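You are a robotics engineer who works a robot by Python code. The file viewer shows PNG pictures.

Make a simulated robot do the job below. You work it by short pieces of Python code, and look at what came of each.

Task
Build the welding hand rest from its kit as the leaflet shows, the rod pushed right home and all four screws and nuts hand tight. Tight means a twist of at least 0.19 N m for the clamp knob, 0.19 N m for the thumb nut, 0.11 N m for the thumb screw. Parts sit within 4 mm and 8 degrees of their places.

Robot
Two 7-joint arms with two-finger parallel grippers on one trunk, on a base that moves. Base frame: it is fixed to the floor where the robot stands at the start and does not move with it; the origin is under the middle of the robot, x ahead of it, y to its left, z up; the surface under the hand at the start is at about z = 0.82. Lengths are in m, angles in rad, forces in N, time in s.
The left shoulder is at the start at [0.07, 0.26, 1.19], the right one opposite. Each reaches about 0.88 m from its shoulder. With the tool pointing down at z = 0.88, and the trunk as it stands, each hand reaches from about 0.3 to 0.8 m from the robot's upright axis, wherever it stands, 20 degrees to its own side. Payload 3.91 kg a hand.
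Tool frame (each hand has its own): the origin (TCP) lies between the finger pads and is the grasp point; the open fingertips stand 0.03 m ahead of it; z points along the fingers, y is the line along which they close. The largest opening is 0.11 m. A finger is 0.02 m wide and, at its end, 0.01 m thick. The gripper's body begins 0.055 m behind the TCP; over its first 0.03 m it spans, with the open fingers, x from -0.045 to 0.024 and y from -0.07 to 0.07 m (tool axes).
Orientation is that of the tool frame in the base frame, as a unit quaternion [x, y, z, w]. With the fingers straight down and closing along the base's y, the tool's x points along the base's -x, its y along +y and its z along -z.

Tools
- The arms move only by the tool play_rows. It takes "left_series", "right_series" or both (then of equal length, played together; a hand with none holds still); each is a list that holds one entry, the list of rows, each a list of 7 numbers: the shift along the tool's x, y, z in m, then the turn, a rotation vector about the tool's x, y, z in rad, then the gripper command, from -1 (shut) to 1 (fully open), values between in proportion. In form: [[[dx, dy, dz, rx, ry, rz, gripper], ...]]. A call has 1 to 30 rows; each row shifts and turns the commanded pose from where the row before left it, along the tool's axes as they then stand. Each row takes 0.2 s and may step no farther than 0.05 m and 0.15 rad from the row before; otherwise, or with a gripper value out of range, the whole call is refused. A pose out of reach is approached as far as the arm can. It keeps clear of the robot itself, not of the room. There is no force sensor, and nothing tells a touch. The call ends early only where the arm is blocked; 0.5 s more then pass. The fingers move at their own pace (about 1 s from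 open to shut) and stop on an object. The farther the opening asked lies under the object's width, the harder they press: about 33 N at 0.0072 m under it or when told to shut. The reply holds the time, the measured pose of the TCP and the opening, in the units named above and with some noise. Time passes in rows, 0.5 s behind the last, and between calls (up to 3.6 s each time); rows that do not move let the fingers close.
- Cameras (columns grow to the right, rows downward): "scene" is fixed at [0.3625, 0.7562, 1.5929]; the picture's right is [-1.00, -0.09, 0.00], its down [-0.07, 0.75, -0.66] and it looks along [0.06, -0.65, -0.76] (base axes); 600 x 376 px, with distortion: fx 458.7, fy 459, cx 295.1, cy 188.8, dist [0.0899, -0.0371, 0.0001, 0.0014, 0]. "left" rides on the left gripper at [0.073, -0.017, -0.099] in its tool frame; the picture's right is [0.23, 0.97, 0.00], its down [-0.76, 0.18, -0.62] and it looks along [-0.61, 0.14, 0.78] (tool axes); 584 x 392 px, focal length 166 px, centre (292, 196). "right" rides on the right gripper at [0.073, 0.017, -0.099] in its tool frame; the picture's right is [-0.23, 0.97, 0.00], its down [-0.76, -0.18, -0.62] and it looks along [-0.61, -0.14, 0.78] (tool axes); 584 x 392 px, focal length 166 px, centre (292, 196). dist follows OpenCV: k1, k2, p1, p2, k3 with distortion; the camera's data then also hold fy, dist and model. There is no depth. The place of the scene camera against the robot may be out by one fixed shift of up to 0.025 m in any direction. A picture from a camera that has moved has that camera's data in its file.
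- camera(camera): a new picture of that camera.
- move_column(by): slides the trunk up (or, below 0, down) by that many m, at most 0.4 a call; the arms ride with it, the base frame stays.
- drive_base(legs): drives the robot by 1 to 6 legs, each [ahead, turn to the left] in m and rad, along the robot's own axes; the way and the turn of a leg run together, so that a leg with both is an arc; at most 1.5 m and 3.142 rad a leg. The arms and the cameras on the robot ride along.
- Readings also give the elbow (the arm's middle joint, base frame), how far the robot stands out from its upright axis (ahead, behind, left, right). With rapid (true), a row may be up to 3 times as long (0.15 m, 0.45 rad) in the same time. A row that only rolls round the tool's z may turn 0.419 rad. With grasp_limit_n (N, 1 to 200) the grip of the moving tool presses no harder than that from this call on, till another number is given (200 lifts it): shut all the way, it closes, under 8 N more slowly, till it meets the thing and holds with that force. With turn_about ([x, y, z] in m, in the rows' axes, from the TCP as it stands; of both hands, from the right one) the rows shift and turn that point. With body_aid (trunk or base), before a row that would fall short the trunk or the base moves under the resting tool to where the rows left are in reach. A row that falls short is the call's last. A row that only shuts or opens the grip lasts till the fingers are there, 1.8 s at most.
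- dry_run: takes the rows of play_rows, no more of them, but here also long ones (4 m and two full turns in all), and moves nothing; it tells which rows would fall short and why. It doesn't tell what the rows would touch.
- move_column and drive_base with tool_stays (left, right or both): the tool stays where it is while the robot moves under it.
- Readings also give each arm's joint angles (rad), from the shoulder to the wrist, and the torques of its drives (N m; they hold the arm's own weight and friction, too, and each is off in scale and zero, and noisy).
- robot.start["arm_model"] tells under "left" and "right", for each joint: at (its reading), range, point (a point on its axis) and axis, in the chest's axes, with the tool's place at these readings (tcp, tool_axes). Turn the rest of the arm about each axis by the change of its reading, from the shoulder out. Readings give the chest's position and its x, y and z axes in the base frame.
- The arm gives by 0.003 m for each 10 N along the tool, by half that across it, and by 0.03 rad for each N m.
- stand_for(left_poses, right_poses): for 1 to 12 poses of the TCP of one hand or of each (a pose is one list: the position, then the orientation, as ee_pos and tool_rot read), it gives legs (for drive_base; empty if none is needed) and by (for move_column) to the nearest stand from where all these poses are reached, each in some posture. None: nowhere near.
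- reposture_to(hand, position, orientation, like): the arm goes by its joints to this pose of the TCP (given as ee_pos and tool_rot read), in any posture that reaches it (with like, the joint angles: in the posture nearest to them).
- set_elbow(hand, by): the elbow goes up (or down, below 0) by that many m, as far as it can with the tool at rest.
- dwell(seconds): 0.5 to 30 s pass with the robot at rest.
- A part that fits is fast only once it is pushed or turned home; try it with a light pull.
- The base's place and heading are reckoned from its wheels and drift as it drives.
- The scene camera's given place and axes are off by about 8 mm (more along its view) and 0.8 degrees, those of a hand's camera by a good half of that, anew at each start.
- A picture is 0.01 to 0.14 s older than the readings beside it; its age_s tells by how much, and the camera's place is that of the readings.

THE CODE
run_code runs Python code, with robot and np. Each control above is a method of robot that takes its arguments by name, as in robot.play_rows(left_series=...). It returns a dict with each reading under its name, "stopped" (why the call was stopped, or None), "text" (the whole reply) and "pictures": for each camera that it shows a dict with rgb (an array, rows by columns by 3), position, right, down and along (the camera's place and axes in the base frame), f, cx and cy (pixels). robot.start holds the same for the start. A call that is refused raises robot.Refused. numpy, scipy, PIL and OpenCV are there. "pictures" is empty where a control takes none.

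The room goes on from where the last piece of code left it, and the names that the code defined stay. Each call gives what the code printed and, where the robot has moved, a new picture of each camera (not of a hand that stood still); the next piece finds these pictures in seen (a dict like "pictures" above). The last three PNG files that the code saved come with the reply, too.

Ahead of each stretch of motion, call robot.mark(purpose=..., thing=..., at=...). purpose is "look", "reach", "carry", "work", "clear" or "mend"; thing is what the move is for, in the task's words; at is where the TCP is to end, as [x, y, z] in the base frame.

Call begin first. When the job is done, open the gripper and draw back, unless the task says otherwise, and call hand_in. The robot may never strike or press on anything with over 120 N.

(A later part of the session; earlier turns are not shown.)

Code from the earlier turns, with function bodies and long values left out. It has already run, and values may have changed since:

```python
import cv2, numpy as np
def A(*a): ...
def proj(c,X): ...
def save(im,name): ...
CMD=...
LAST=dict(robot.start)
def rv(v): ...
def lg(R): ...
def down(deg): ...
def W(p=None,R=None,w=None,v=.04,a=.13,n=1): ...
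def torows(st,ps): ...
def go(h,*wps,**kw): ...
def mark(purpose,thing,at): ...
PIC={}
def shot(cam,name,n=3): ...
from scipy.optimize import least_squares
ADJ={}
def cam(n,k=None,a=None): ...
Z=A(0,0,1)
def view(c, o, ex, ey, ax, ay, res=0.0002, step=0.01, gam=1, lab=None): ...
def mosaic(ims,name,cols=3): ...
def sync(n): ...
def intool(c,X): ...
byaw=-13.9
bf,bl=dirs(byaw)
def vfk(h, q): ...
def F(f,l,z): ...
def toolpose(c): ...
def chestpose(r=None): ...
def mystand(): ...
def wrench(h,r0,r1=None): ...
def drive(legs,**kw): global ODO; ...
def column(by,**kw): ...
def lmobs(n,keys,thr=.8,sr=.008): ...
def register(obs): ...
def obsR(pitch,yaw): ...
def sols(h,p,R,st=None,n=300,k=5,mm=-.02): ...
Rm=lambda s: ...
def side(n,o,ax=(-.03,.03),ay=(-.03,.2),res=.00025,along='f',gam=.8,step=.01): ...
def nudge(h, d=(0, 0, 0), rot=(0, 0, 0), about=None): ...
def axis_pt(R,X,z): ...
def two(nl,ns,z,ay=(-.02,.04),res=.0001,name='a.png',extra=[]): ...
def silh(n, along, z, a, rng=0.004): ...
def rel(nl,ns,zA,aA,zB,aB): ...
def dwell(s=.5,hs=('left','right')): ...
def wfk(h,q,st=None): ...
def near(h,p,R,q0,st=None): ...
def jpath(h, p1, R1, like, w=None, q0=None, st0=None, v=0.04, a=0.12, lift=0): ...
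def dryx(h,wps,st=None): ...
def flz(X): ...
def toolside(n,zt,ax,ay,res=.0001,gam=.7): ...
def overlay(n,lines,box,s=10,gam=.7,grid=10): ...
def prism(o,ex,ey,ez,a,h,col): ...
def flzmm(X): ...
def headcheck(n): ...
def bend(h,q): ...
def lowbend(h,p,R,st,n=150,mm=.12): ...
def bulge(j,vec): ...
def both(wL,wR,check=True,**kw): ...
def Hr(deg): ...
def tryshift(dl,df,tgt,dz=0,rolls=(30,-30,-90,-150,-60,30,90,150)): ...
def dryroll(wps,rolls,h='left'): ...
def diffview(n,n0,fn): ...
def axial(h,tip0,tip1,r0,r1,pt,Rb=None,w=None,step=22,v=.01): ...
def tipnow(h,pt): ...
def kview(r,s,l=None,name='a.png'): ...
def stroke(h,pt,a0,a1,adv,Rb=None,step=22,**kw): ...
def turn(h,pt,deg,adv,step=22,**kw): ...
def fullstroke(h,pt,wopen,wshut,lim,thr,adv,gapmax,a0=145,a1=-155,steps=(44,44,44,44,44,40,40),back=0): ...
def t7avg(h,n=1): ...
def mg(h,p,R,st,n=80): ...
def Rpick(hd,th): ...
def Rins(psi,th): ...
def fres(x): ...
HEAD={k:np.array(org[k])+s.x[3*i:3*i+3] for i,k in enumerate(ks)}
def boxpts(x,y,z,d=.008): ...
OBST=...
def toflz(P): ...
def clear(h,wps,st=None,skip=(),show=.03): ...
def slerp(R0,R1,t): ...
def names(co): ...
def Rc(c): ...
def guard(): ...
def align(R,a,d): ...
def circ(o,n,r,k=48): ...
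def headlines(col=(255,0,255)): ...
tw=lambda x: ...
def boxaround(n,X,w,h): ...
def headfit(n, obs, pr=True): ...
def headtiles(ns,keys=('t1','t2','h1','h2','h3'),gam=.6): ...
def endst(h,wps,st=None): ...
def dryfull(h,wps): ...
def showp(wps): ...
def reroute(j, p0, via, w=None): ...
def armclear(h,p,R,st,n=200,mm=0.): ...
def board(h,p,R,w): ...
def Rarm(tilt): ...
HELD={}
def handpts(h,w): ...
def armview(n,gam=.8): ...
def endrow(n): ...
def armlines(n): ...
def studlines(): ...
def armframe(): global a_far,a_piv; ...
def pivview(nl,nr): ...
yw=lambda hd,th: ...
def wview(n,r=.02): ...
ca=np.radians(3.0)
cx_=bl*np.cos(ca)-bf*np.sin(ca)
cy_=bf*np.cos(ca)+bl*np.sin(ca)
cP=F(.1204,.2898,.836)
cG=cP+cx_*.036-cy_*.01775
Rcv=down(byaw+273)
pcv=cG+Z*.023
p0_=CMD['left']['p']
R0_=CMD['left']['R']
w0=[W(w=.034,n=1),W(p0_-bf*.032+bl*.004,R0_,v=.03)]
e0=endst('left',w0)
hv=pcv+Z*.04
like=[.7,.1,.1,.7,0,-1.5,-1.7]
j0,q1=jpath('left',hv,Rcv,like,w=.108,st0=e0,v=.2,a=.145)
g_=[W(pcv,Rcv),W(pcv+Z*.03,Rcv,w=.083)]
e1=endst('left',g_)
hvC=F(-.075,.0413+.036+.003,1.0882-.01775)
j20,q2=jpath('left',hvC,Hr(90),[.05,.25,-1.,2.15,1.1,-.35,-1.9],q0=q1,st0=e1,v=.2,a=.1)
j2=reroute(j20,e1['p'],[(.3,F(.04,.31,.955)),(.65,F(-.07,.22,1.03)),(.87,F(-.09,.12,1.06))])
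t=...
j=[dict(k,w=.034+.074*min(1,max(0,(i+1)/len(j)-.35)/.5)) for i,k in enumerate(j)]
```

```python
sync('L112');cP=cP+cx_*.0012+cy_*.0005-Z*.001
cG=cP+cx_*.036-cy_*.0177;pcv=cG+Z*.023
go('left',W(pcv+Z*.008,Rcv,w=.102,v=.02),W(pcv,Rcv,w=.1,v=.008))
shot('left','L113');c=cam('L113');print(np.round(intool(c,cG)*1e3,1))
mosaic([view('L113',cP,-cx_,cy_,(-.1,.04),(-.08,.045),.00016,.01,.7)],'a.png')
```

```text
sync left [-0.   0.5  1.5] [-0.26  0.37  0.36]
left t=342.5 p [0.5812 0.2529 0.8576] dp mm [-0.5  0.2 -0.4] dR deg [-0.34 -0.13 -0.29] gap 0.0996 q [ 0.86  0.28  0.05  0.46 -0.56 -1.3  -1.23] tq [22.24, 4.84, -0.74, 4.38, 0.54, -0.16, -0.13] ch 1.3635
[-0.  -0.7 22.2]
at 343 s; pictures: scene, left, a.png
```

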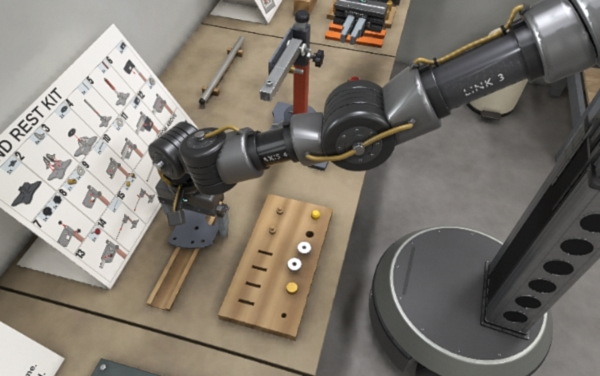

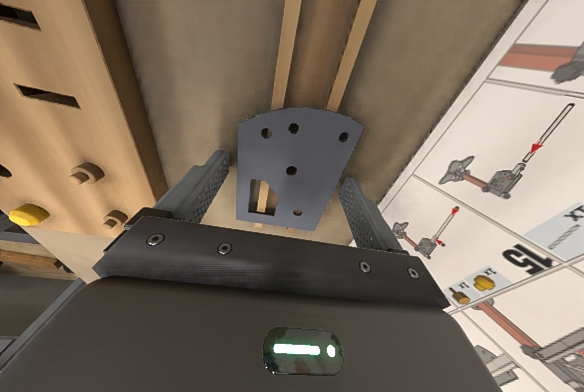

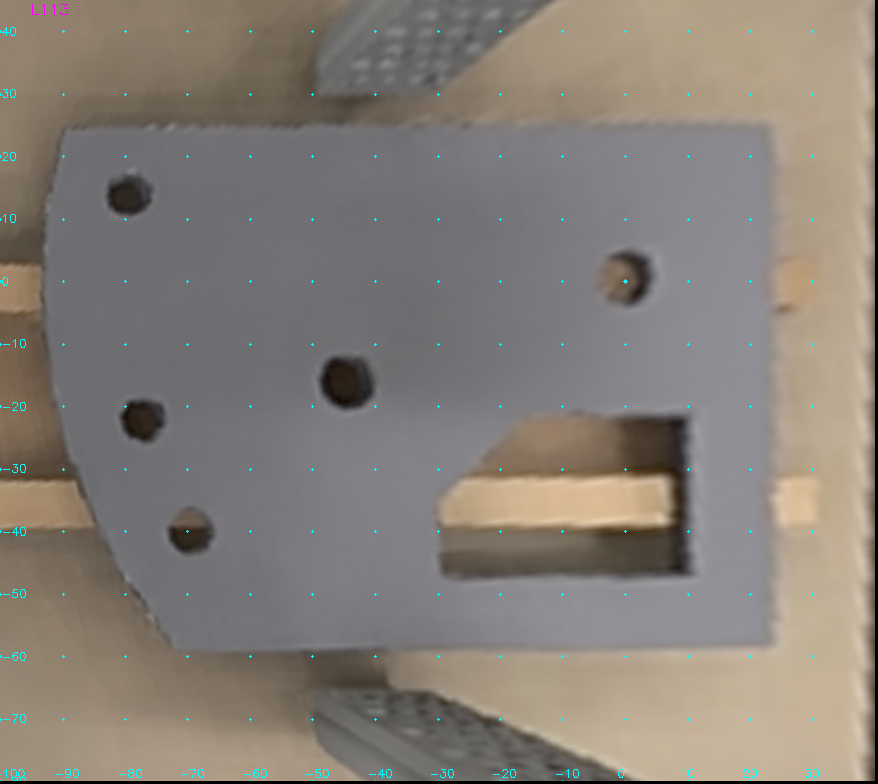

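```python
mark('reach','cover plate',pcv)
go('left',W(w=.07,n=1),grasp_limit_n=28)
shot('left','L114');c=cam('L114')
cv_o=intool(c,cP+cy_*.0006);cv_R=c['R'].T@np.array([cx_,cy_,-Z]).T   # columns: toward the curved end, toward the top edge, toward the back
print(np.round(cv_o*1e3,1),np.round(cv_R,3),np.linalg.det(cv_R))
def cvview(n,res=.00016,gam=.7):
    c=cam(n);return view(c,c['p']+c['R']@cv_o,-c['R']@cv_R[:,0],c['R']@cv_R[:,1],(-.1,.04),(-.07,.035),res,.01,gam,n)
mosaic([cvview('L114')],'a.png')
print(LAST['left_joint angles'])
g_=[W(CMD['left']['p']+Z*.025,CMD['left']['R'],v=.015)];e1=endst('left',g_)
Rcp=np.array([bl,Z,bf]).T@cv_R.T;print(np.degrees(lg(Rcp.T@Hr(90))))
hvC=F(-.056,.0413+.004,1.0882)-Rcp@cv_o
HELD['left']=(.083,cv_o+boxpts((-.0235,.093),(-.06,.024),(0,.004),.005)@cv_R.T)
j20,q2=jpath('left',hvC,Rcp,[.05,.25,-1.,2.15,1.1,-.35,-1.9],st0=e1,v=.2,a=.1);showp(j20[::2]);print(q2)
for vias in [[(.3,F(.05,.34,.95)),(.6,F(-.06,.27,1.02)),(.85,F(-.095,.14,1.06))],[(.3,F(.06,.34,.935)),(.6,F(-.03,.27,.97)),(.85,F(-.085,.14,1.03))]]:
    j2=reroute(j20,e1['p'],vias);clear('left',g_+j2);dryfull('left',g_+j2+[W(hvC+bf*.038,Rcp)])
```

```text
left t=344.1 p [0.5815 0.2518 0.8558] dp mm [-0.2 -0.9 -2.2] dR deg [ 0.34  0.13 -0.13] gap 0.0848 q [ 0.86  0.28  0.04  0.45 -0.56 -1.3  -1.23] tq [23.71, 4.55, 0.18, 5.39, 0.41, -0.14, -0.2] ch 1.3635
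[-35.2  17.4  21.3] [[ 1.     0.002 -0.005]
 [-0.002  1.     0.003]
 [ 0.005 -0.003  1.   ]] 1.0000000000000004
[0.86, 0.279, 0.045, 0.454, -0.555, -1.299, -1.232]
[-0.1502 -0.2716 -0.119 ]
[112 334 881] [134 338 883] [150 328 892] [160 303 906] [160 268 924] [146 220 946] [118 170 971] [  70  122 1001] [   0   86 1038] [ -78   80 1071]
[ 0.0078  0.3376 -0.9947  2.1974  1.0876 -0.3357 -1.7812]
21 rows; {'finger-table': (21, 0), 'finger-tray': (20, 0), 'held-table': (25, 0), 'held-tray': (26, 0), 'held-knob': (8, 20), 'held-stud1': (19, 20), 'held-stud2': (19, 20)}
  dry 22 every row is in reach
21 rows; {'finger-table': (21, 0), 'finger-tray': (20, 0), 'held-table': (25, 0), 'held-tray': (26, 0), 'held-stud2': (19, 20), 'finger-stud2': (23, 18), 'held-stud1': (19, 20), 'held-knob': (8, 20)}
  dry 22 every row is in reach
at 344 s; pictures: scene, left, a.png
```

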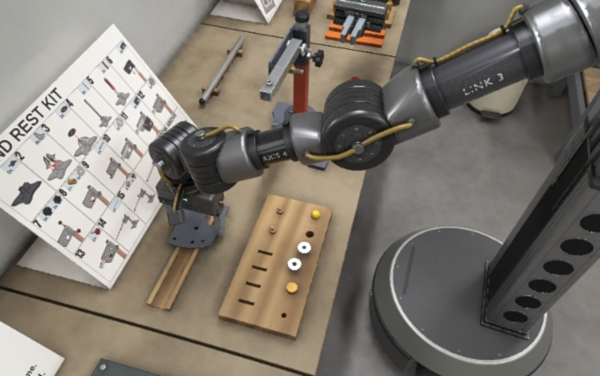

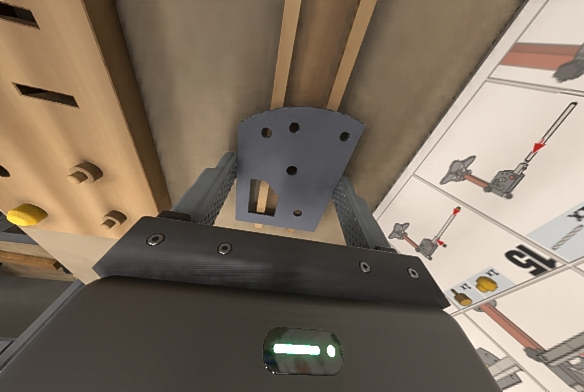

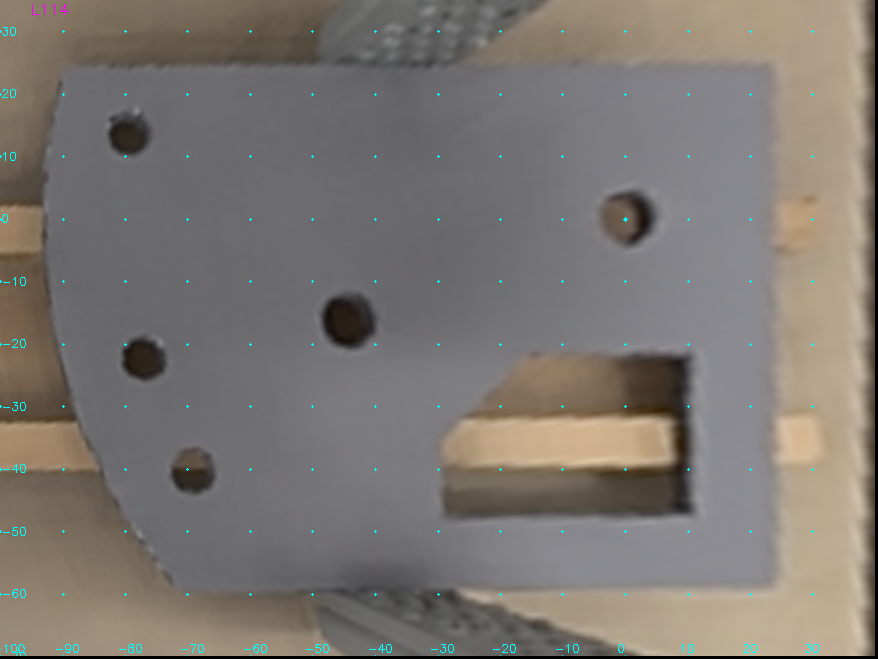

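```python
hv0=hvC-Z*.043
j20,q2=jpath('left',hv0,Rcp,[.05,.25,-1.,2.15,1.1,-.35,-1.9],st0=e1,v=.2,a=.1)
j2=reroute(j20,e1['p'],[(.3,F(.055,.34,.935)),(.6,F(-.04,.27,.975)),(.85,F(-.088,.14,1.01))]);clear('left',g_+j2)
if dryfull('left',g_+j2+[W(hvC,Rcp),W(hvC+bf*.038,Rcp)]):
    mark('carry','cover plate',F(-.016,.0413,1.0882)-Rcp@cv_o)
    go('left',*(g_+j2))
    shot('left','L115');shot('right','R79');shot('scene','S48')
    mosaic([cvview('L115'),np.vstack([headtiles(['L115'],('t1','t2','h1')),side('R79',F(-.032,.0413,1.07),(-.04,.02),(-.025,.025),.0001,'l',step=.005)])],'a.png')
```

```text
20 rows; {'finger-table': (21, 0), 'finger-tray': (20, 0), 'held-table': (25, 0), 'held-tray': (26, 0), 'finger-stud2': (14, 19), 'held-stud2': (19, 19), 'held-knob': (8, 19), 'finger-stud1': (29, 19), 'held-stud1': (24, 19)}
  dry 23 every row is in reach
left t=349.4 p [0.3473 0.0584 1.0253] dp mm [-1.9  1.2 -2.6] dR deg [-0.06  0.16 -0.27] gap 0.0848 q [-0.07  0.32 -0.92  2.06  0.96 -0.23 -1.65] tq [6.45, 0.91, 0.85, 6.66, 0.08, 1.46, -0.17] ch 1.3623
at 349 s; pictures: scene, left, a.png
```

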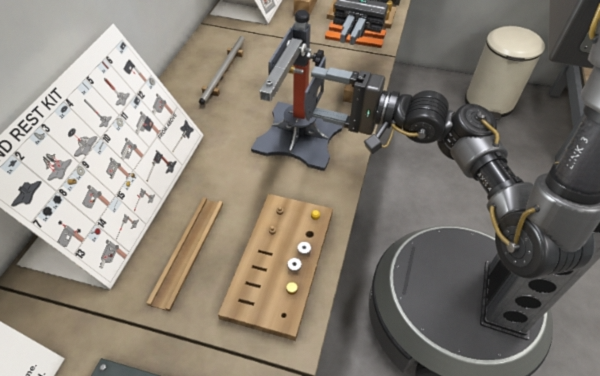

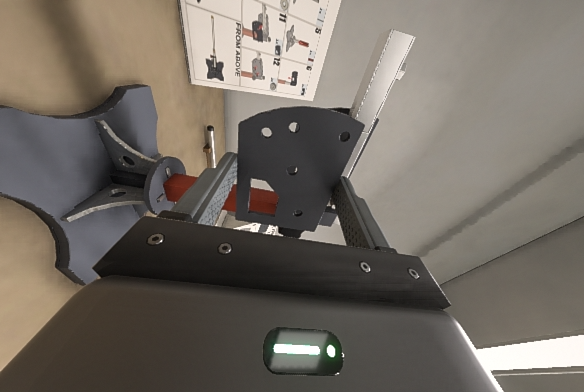

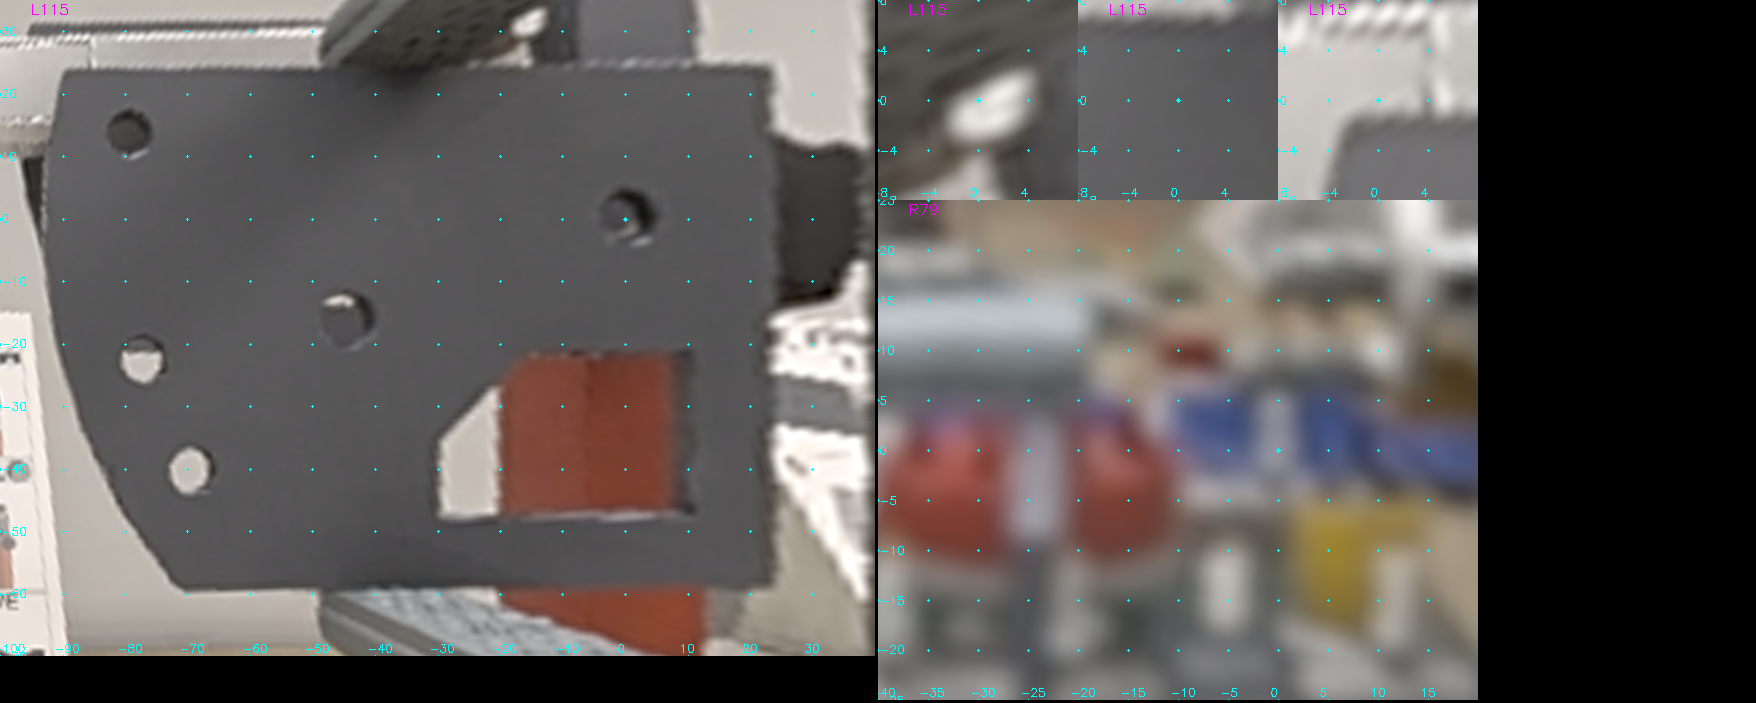

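```python
headfit('L115',{'t1':(1.1,-.1)})
c=cam('L115');print(flzmm(tw(cv_o)),np.round(np.array([bf,bl,Z])@c['R']@cv_R,4))
sync('L115')
cv_o=cv_o+cv_R@A(-.0002,.0002,0)
go('left',W(F(-.053,.0443,1.081)-Rcp@cv_o,Rcp,v=.02),W(F(-.042,.0433,1.0882)-Rcp@cv_o,Rcp,v=.007));r0=dict(LAST)
shot('left','L116');shot('right','R80');c=cam('L116');print(flzmm(tw(cv_o)),np.round(np.array([bf,bl,Z])@c['R']@cv_R,4))
a1=np.vstack([side(n,F(-.009,.16,1.088),(-.04,.04),(-.022,.028),.00014,gam=.8,step=.005) for n in['L115','L116']])
mosaic([cvview('L116'),a1],'a.png');save(side('R80',F(-.032,.0413,1.088),(-.04,.03),(-.065,.04),.00014,'l',step=.005),'b.png')
```

```text
headfit L115 [0.4 0.6 0.3] [-0.04  0.02  0.04] [ 0.02 -0.03]
[ -57.6   46.8 1042.3] [[ 0.0044  0.0022  1.    ]
 [ 1.      0.0017 -0.0044]
 [-0.0017  1.     -0.0022]]
sync left [-1.1  1.8 -2.9] [-0.06  0.14 -0.25]
left t=350.6 p [0.3606 0.051  1.0708] dp mm [-1.7 -1.1  0.1] dR deg [ 0.3  -0.17 -0.68] gap 0.0847 q [-0.01  0.29 -0.9   2.17  0.98 -0.35 -1.78] tq [10.11, -1.3, 1.66, 6.69, -0.08, 1.72, -0.09] ch 1.3622
[ -43.    41.6 1088.8] [[ 0.0109 -0.0012  0.9999]
 [ 0.9999 -0.0055 -0.011 ]
 [ 0.0055  1.      0.0011]]
at 351 s; pictures: scene, left, a.png, b.png
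```

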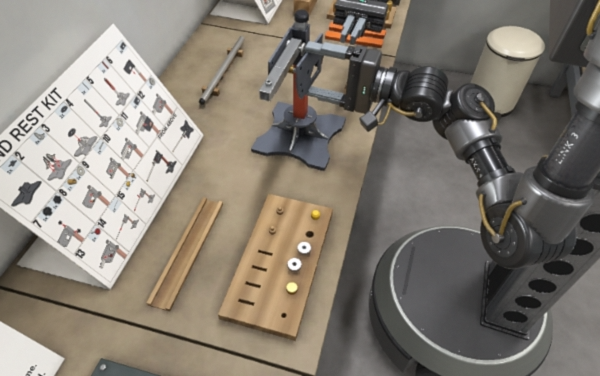

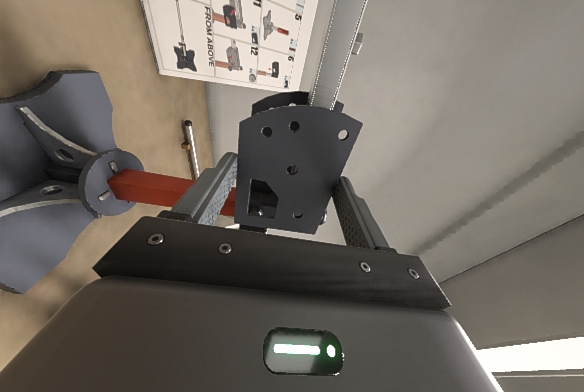

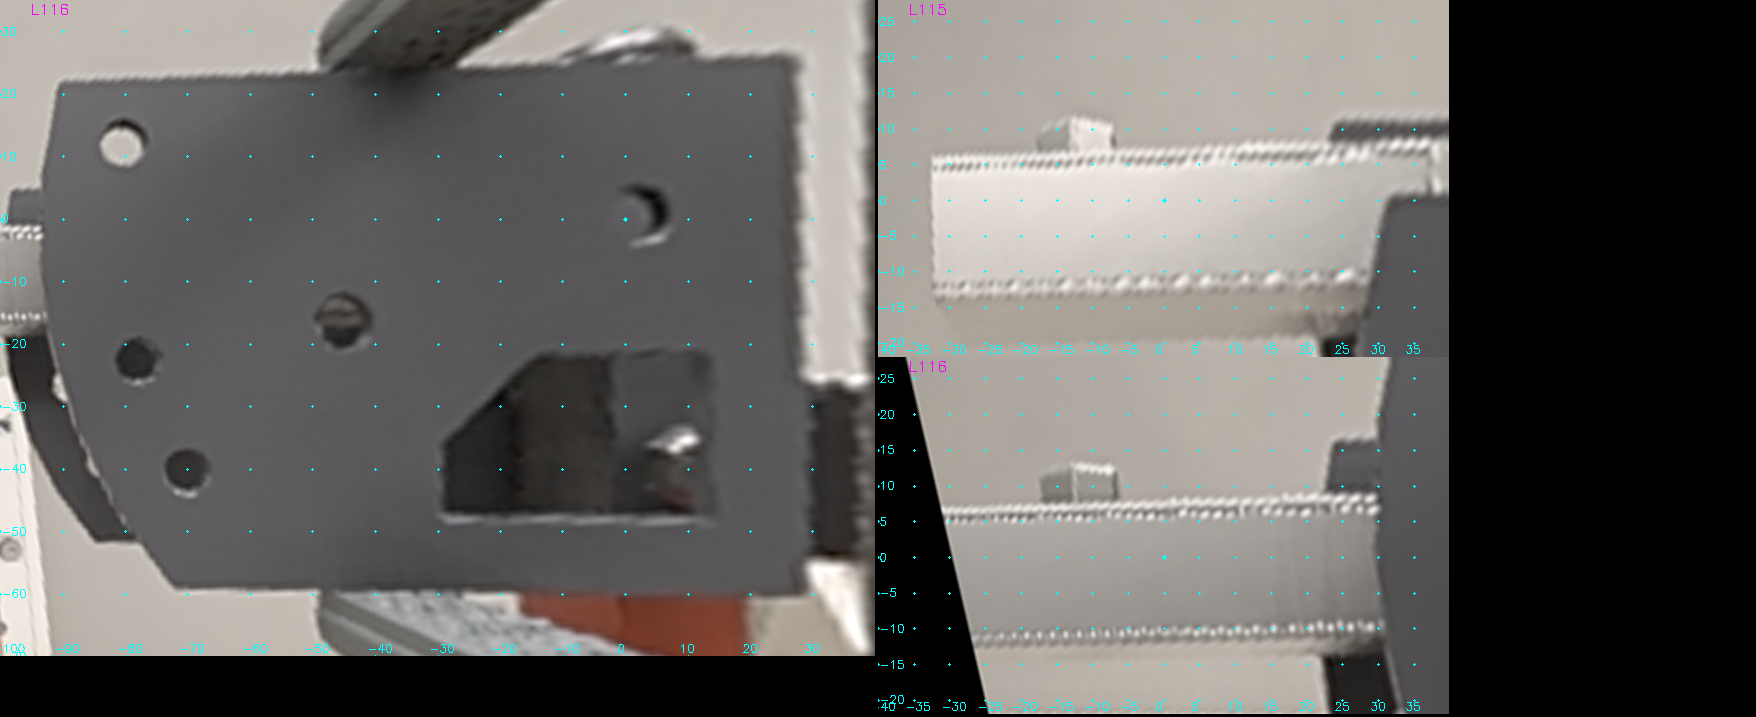

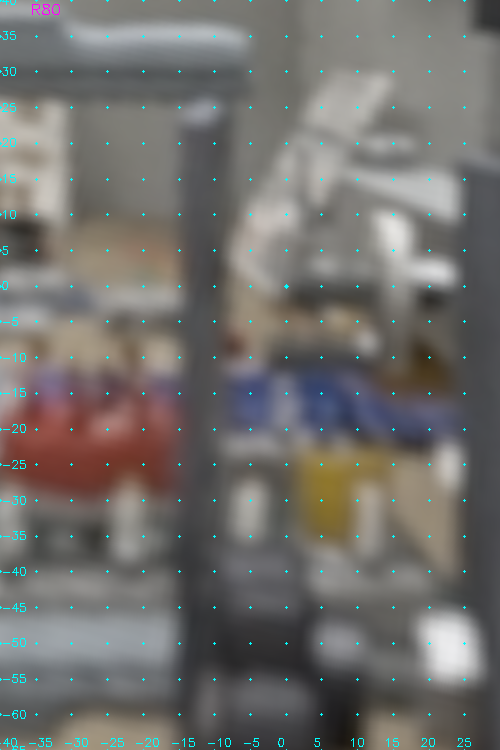

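```python
wrench('left',PIC['L115']['rd'])
ims=[side(n,F(-.0435,0,1.046),(-.05,.022),(-.02,.05),.00014,gam=.45,step=.005) for n in['L107','L110','L111']]
mosaic(ims,'a.png')
```

```text
applied F(f,l,z) [ 9.3 -3.1  2.2] M [-0.09  0.12  0.39]
at 351 s; pictures: a.png
```

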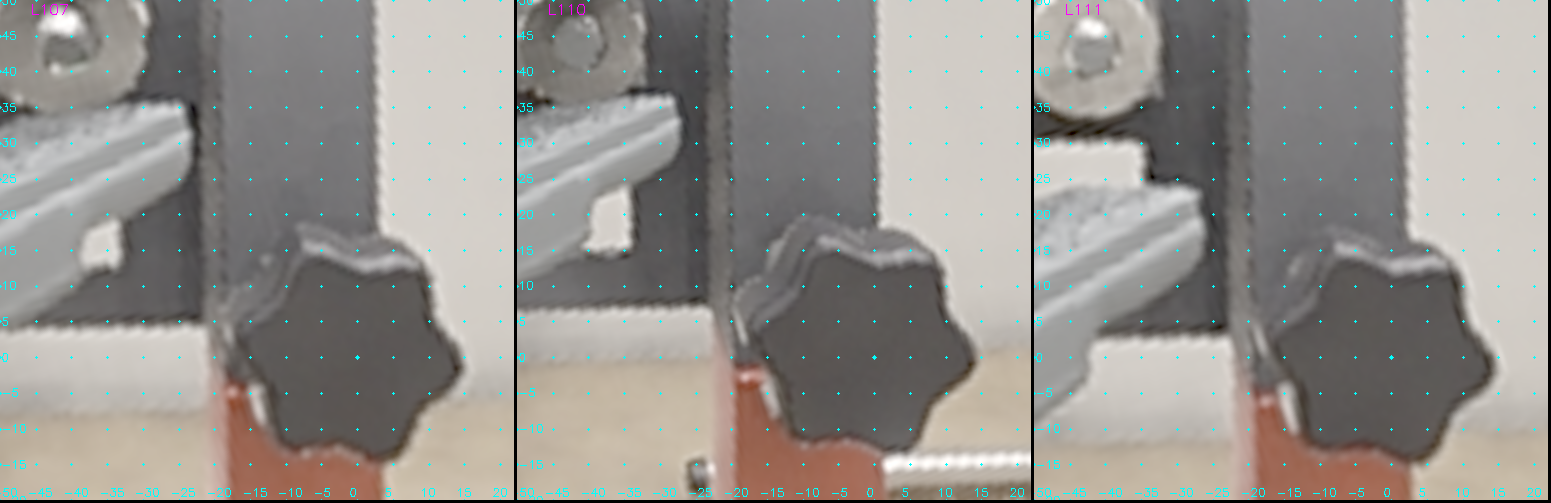

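```python
mark('mend','cover plate',F(-.016,.0413,1.0882)-Rcp@cv_o)
p1,R1=nudge('left',(-3.5,1,0));p2,_=nudge('left',(-3,3.5,0))
go('left',W(p1,R1,v=.004),W(p2,R1,v=.004));r0=dict(LAST)
shot('left','L117');shot('right','R81');c=cam('L117');print(flzmm(tw(cv_o)))
a1=np.vstack([side(n,F(-.009,.16,1.088),(-.04,.04),(-.022,.028),.00014,gam=.8,step=.005) for n in['L115','L117']])
mosaic([cvview('L117',gam=.6),a1],'a.png');save(side('R81',F(-.032,.0413,1.088),(-.04,.03),(-.065,.04),.00014,'l',step=.005),'b.png')
```

```text
left t=351.8 p [0.3604 0.0544 1.0712] dp mm [ 0.1 -1.9  0.5] dR deg [ 0.06 -0.26 -0.34] gap 0.0844 q [-0.02  0.3  -0.9   2.18  0.98 -0.35 -1.77] tq [7.69, 0.02, 1.13, 7.08, -0.05, 1.49, -0.29] ch 1.3623
[ -44.1   45.2 1089. ]
at 352 s; pictures: scene, left, a.png, b.png
```

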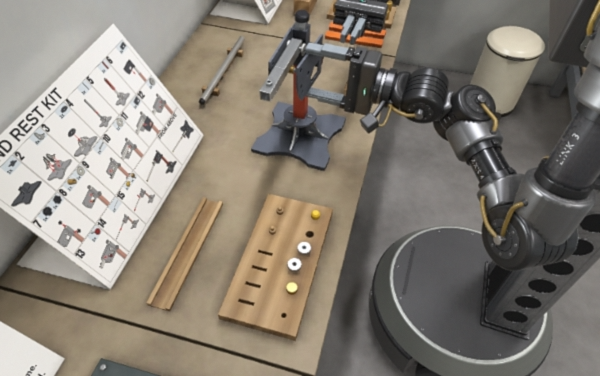

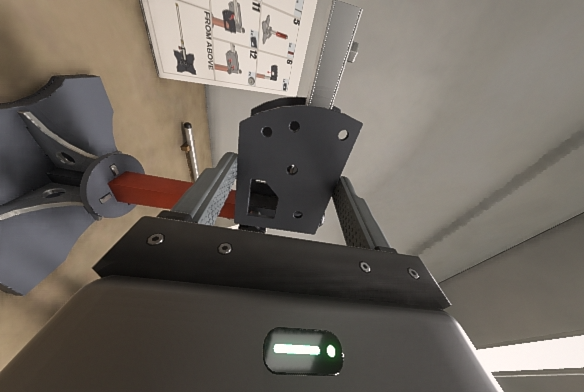

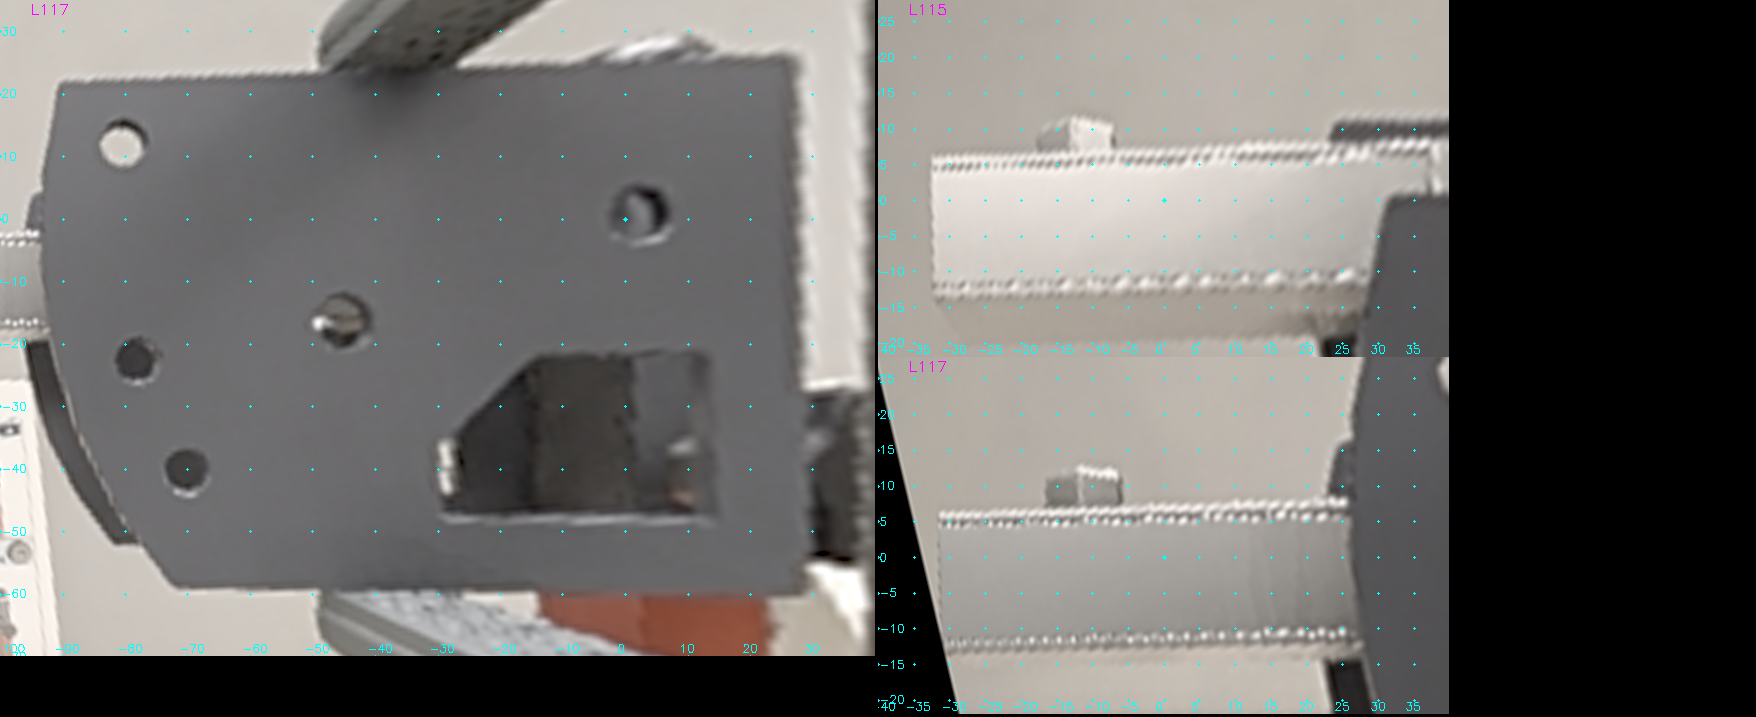

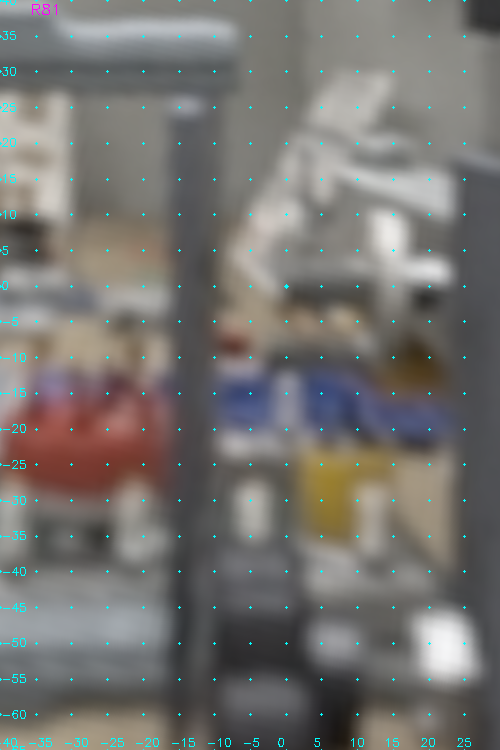

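```python
CVM={'p':(.3,.2),'m':(-44.3,-16.3),'h1':(-79.5,13.6),'h2':(-77,-22.4),'h3':(-69.2,-40.2),'TR':(23.8,24.7),'BR':(24.2,-58.8),'TL':(-89.7,24.5),'BL':(-72.3,-59.3),'w1':(10.5,-21.7),'w2':(10.9,-47.3),'w3':(-29.1,-47.5)}
CVM={k:A(-(x-.25),y-.2,0)*1e-3 for k,(x,y) in CVM.items()}
def cvfit(n,o):
    global cv_o,cv_R
    c=cam(n);tw=lambda x:c['p']+c['R']@x
    U={k:proj(c,tw(cv_o+cv_R@A(-x,y,0)*1e-3)) for k,(x,y) in o.items()}
    def f_(a): return np.r_[np.concatenate([(proj(c,tw(cv_o+a[:3]+rv(a[3:])@cv_R@CVM[k]))-U[k])/(.2 if len(k)<2 or k[0]=='h' else .35) for k in U]),a/A(.005,.001,.005,.01,.1,.01)]
    s_=least_squares(f_,np.zeros(6),x_scale=1e-3);cv_o=cv_o+s_.x[:3];cv_R=rv(s_.x[3:])@cv_R
    print(np.round(s_.x[:3]*1e3,2),np.round(np.degrees(s_.x[3:]),2),np.round(s_.fun[:-6],1),np.round(np.sqrt(np.diag(np.linalg.inv(s_.jac.T@s_.jac)))*1e3,2))
cv_bak=(cv_o.copy(),cv_R.copy())
cvfit('L117',{'p':(2.4,.65),'m':(-45.1,-16.3),'h1':(-80.2,12.2),'h2':(-78,-22.6),'h3':(-70.1,-40.5),'TR':(27,26.1),'BR':(29.4,-60.2),'TL':(-90.4,22.1),'BL':(-72.2,-59),'w1':(13.8,-20.8),'w2':(14.6,-48.6),'w3':(-29.3,-48.3)})
c=cam('L117');print(flzmm(tw(cv_o)),flzmm(tw(cv_o+cv_R@CVM['m'])),np.round(np.array([bf,bl,Z])@c['R']@cv_R,4))
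mosaic([cvview('L117',gam=.6),cvview('L115',gam=.6)],'a.png')
```

```text
[ 0.01  0.01 -2.26] [ 0.78 -4.01  0.05] [ 0.2 -0.8 -2.   1.3  0.1 -1.5 -1.6  0.9  1.9  1.1 -0.1  1.1  0.2  0.   0.9  0.2  0.1 -3.8 -2.1 -0.7  1.9 -0.1  1.6  1.9] [0.1  0.09 0.2  5.04 3.65 1.58]
[ -46.4   45.2 1089. ] [ -43.2   89.7 1072.7] [[ 0.0754  0.0098  0.9971]
 [ 0.9971 -0.0035 -0.0754]
 [ 0.0028  0.9999 -0.0101]]
at 352 s; pictures: a.png
```

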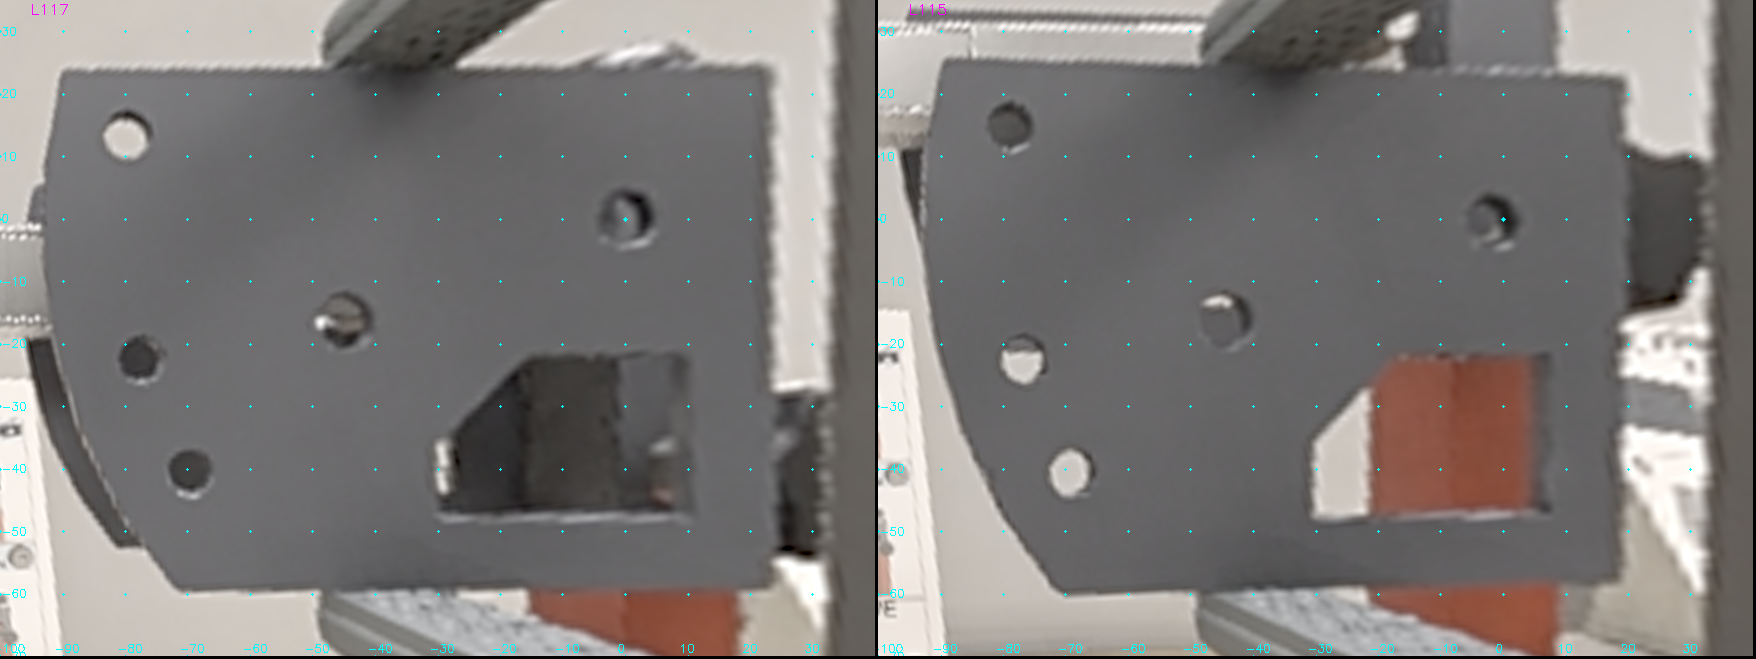

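```python
ADJ['L117']=np.r_[bl*.001,0,0,0];sync('L117')
Rcp=np.array([bl,Z,bf]).T@cv_R.T
go('left',W(F(-.046,.045,1.0884)-Rcp@cv_o,Rcp,a=.04),W(F(-.0385,.0438,1.0882)-Rcp@cv_o,Rcp,v=.004));r0=dict(LAST)
shot('left','L118');shot('right','R82');c=cam('L118');print(flzmm(tw(cv_o)),flzmm(tw(cv_o+cv_R@CVM['m'])),np.round(np.array([bf,bl,Z])@c['R']@cv_R,4))
def armtiles(ns): return np.vstack([side(n,F(-.009,.16,1.088),(-.04,.04),(-.022,.028),.00014,gam=.8,step=.005) for n in ns])
mosaic([cvview('L118',gam=.6),armtiles(['L115','L118'])],'a.png');save(side('R82',F(-.032,.0413,1.088),(-.04,.03),(-.065,.04),.00014,'l',step=.005),'b.png')
```

```text
sync left [ 1.  -0.7  0.8] [ 0.08 -0.24 -0.31]
left t=353.1 p [0.363  0.0494 1.0708] dp mm [-2.6 -1.   0.4] dR deg [-0.05  0.01  0.43] gap 0.0844 q [-0.02  0.21 -0.89  2.13  1.04 -0.3  -1.84] tq [8.03, -0.96, 0.07, 6.31, -0.25, 1.35, -0.22] ch 1.3623
[ -40.1   42.2 1088.5] [ -40.5   86.7 1072. ] [[-0.0088  0.0002  1.    ]
 [ 1.      0.0004  0.0088]
 [-0.0004  1.     -0.0002]]
at 353 s; pictures: scene, left, a.png, b.png
```

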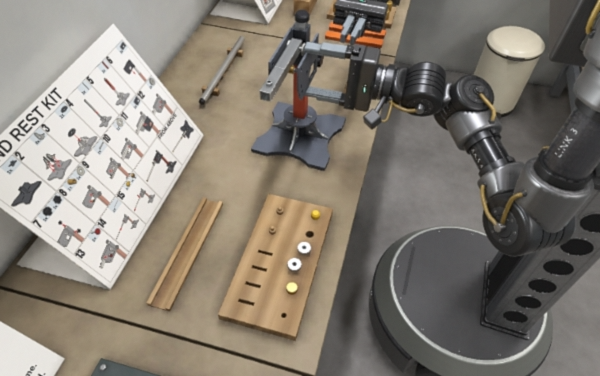

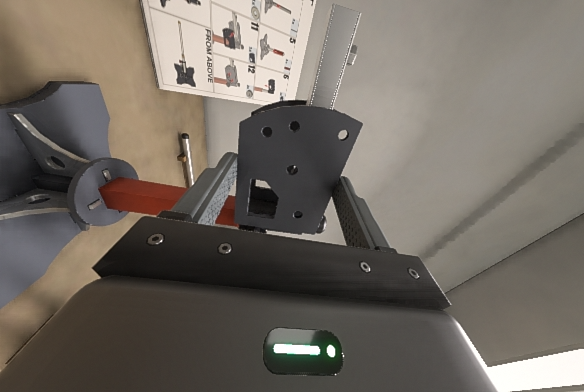

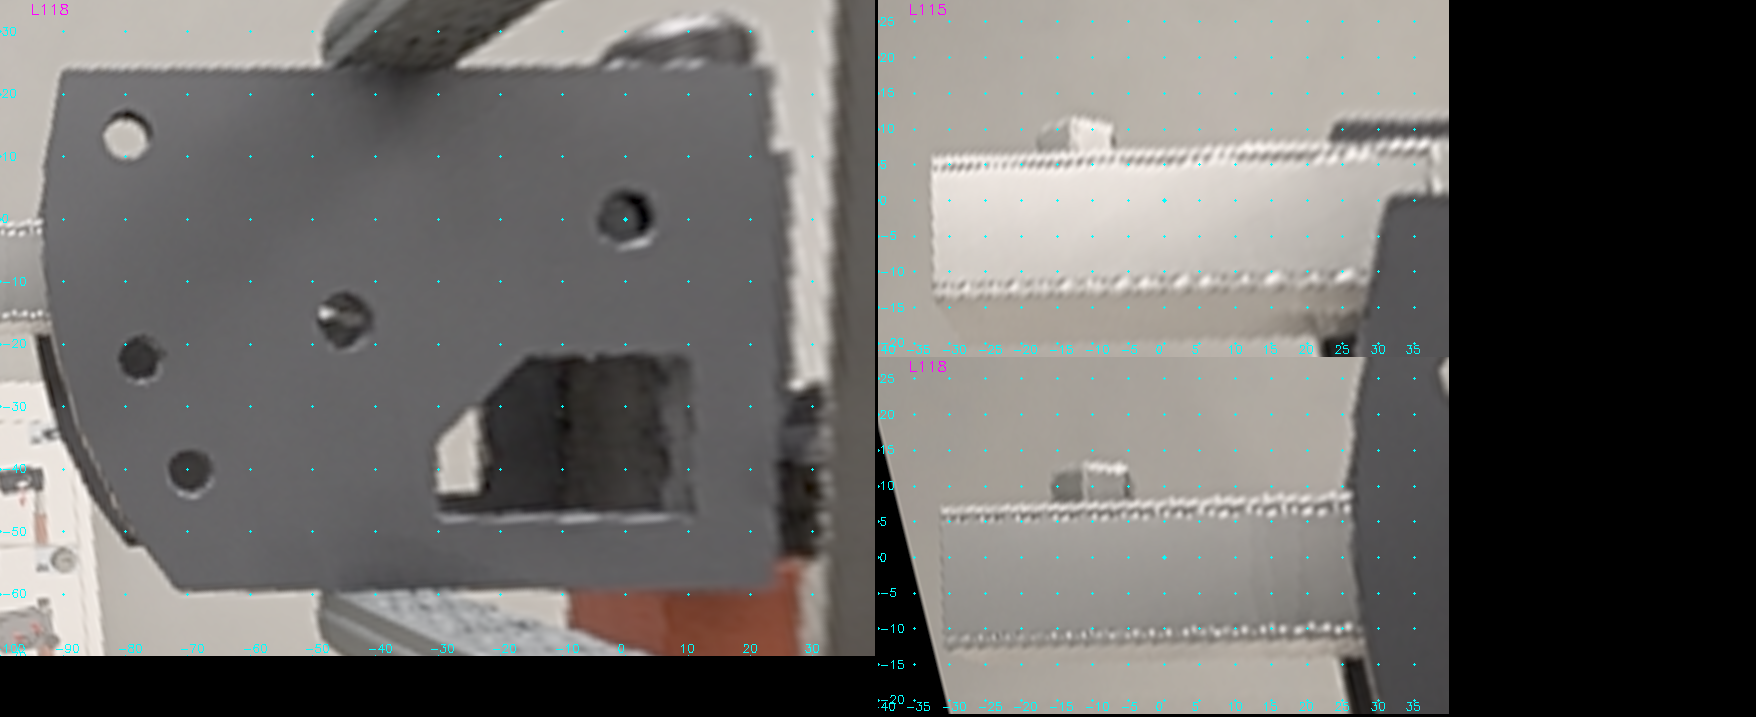

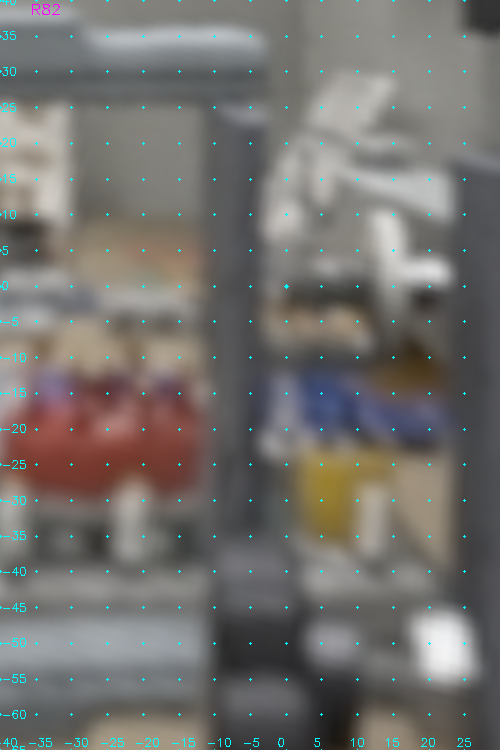

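```python
ADJ['L118']=np.r_[bl*.0016-Z*.0006,0,0,0]
def holeview(n,gam=.45):
    c=cam(n);out=[]
    for k,t in(('m','t2'),('p','t1')):
        X=c['p']+c['R']@(cv_o+cv_R@CVM[k]);im=view(c,X,-bl,Z,(-.01,.01),(-.01,.01),.00004,.002,gam,n+k)
        for P_,col in((circ(F(*HEAD[t]),bf,.0031),(255,0,255)),(circ(X+bf*.004,bf,.0044),(0,255,0))):
            P_=np.array(P_);d=P_-c['position'];Y=c['position']+d*(((X-c['position'])@bf)/(d@bf))[:,None]-X
            uv=np.c_[(-Y@bl+.01)/.00004,(.01-Y@Z)/.00004];cv2.polylines(im,[np.round(uv*16).astype(np.int32)],False,col,1,cv2.LINE_AA,4)
        out.append(im);print(k,np.round(toflz(X)*1e3-HEAD[t]*1e3,1))
    return out
mosaic(holeview('L118'),'a.png')
```

```text
m [-8.4  2.3 -0. ]
p [-8.9  2.5 -0.3]
at 353 s; pictures: a.png
```

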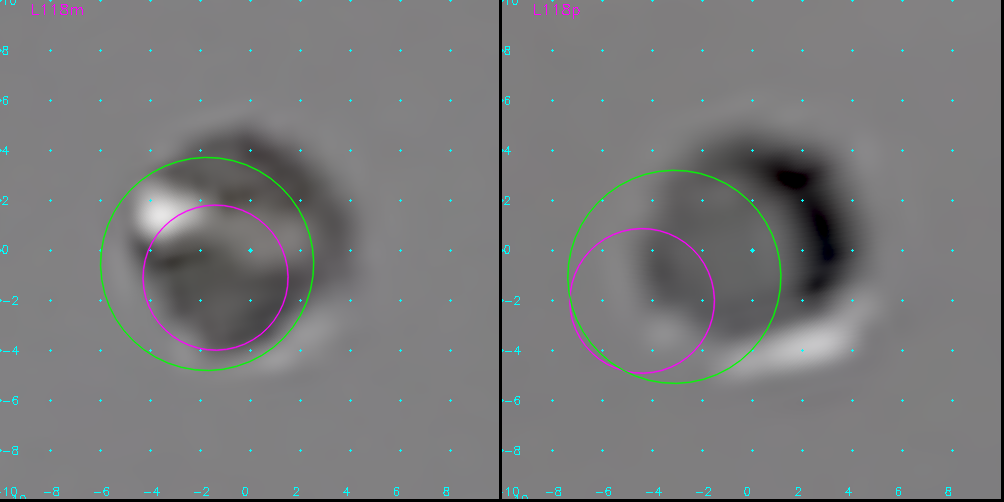

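```python
mark('carry','cover plate',F(-.016,.0413,1.0882)-Rcp@cv_o)
p1,R1=nudge('left',(2.5,-2.3,.1),(0,0,-.4),about=cv_o)
go('left',W(p1,R1,v=.002));wrench('left',r0)
shot('left','L119');shot('right','R83');c=cam('L119');print(flzmm(tw(cv_o)),flzmm(tw(cv_o+cv_R@CVM['m'])),np.round(np.array([bf,bl,Z])@c['R']@cv_R,4))
mosaic([cvview('L119',gam=.6),armtiles(['L115','L119'])],'a.png');save(side('R83',F(-.032,.0413,1.088),(-.04,.03),(-.065,.04),.00014,'l',step=.005),'b.png')
```

```text
left t=353.8 p [0.3669 0.0456 1.0695] dp mm [-0.8 -2.  -1. ] dR deg [-0.04  0.12  0.49] gap 0.0844 q [-0.01  0.21 -0.88  2.13  1.03 -0.31 -1.83] tq [8.72, -2.21, -0.26, 6.74, -0.7, 1.27, -0.18] ch 1.3623
applied F(f,l,z) [ 1.5 -2.1  1.2] M [-0.06  0.19  0.09]
[ -35.7   39.6 1087.6] [ -35.8   84.2 1071.1] [[-0.0014  0.0029  1.    ]
 [ 1.     -0.0003  0.0014]
 [ 0.0003  1.     -0.0029]]
at 354 s; pictures: scene, left, a.png, b.png
```

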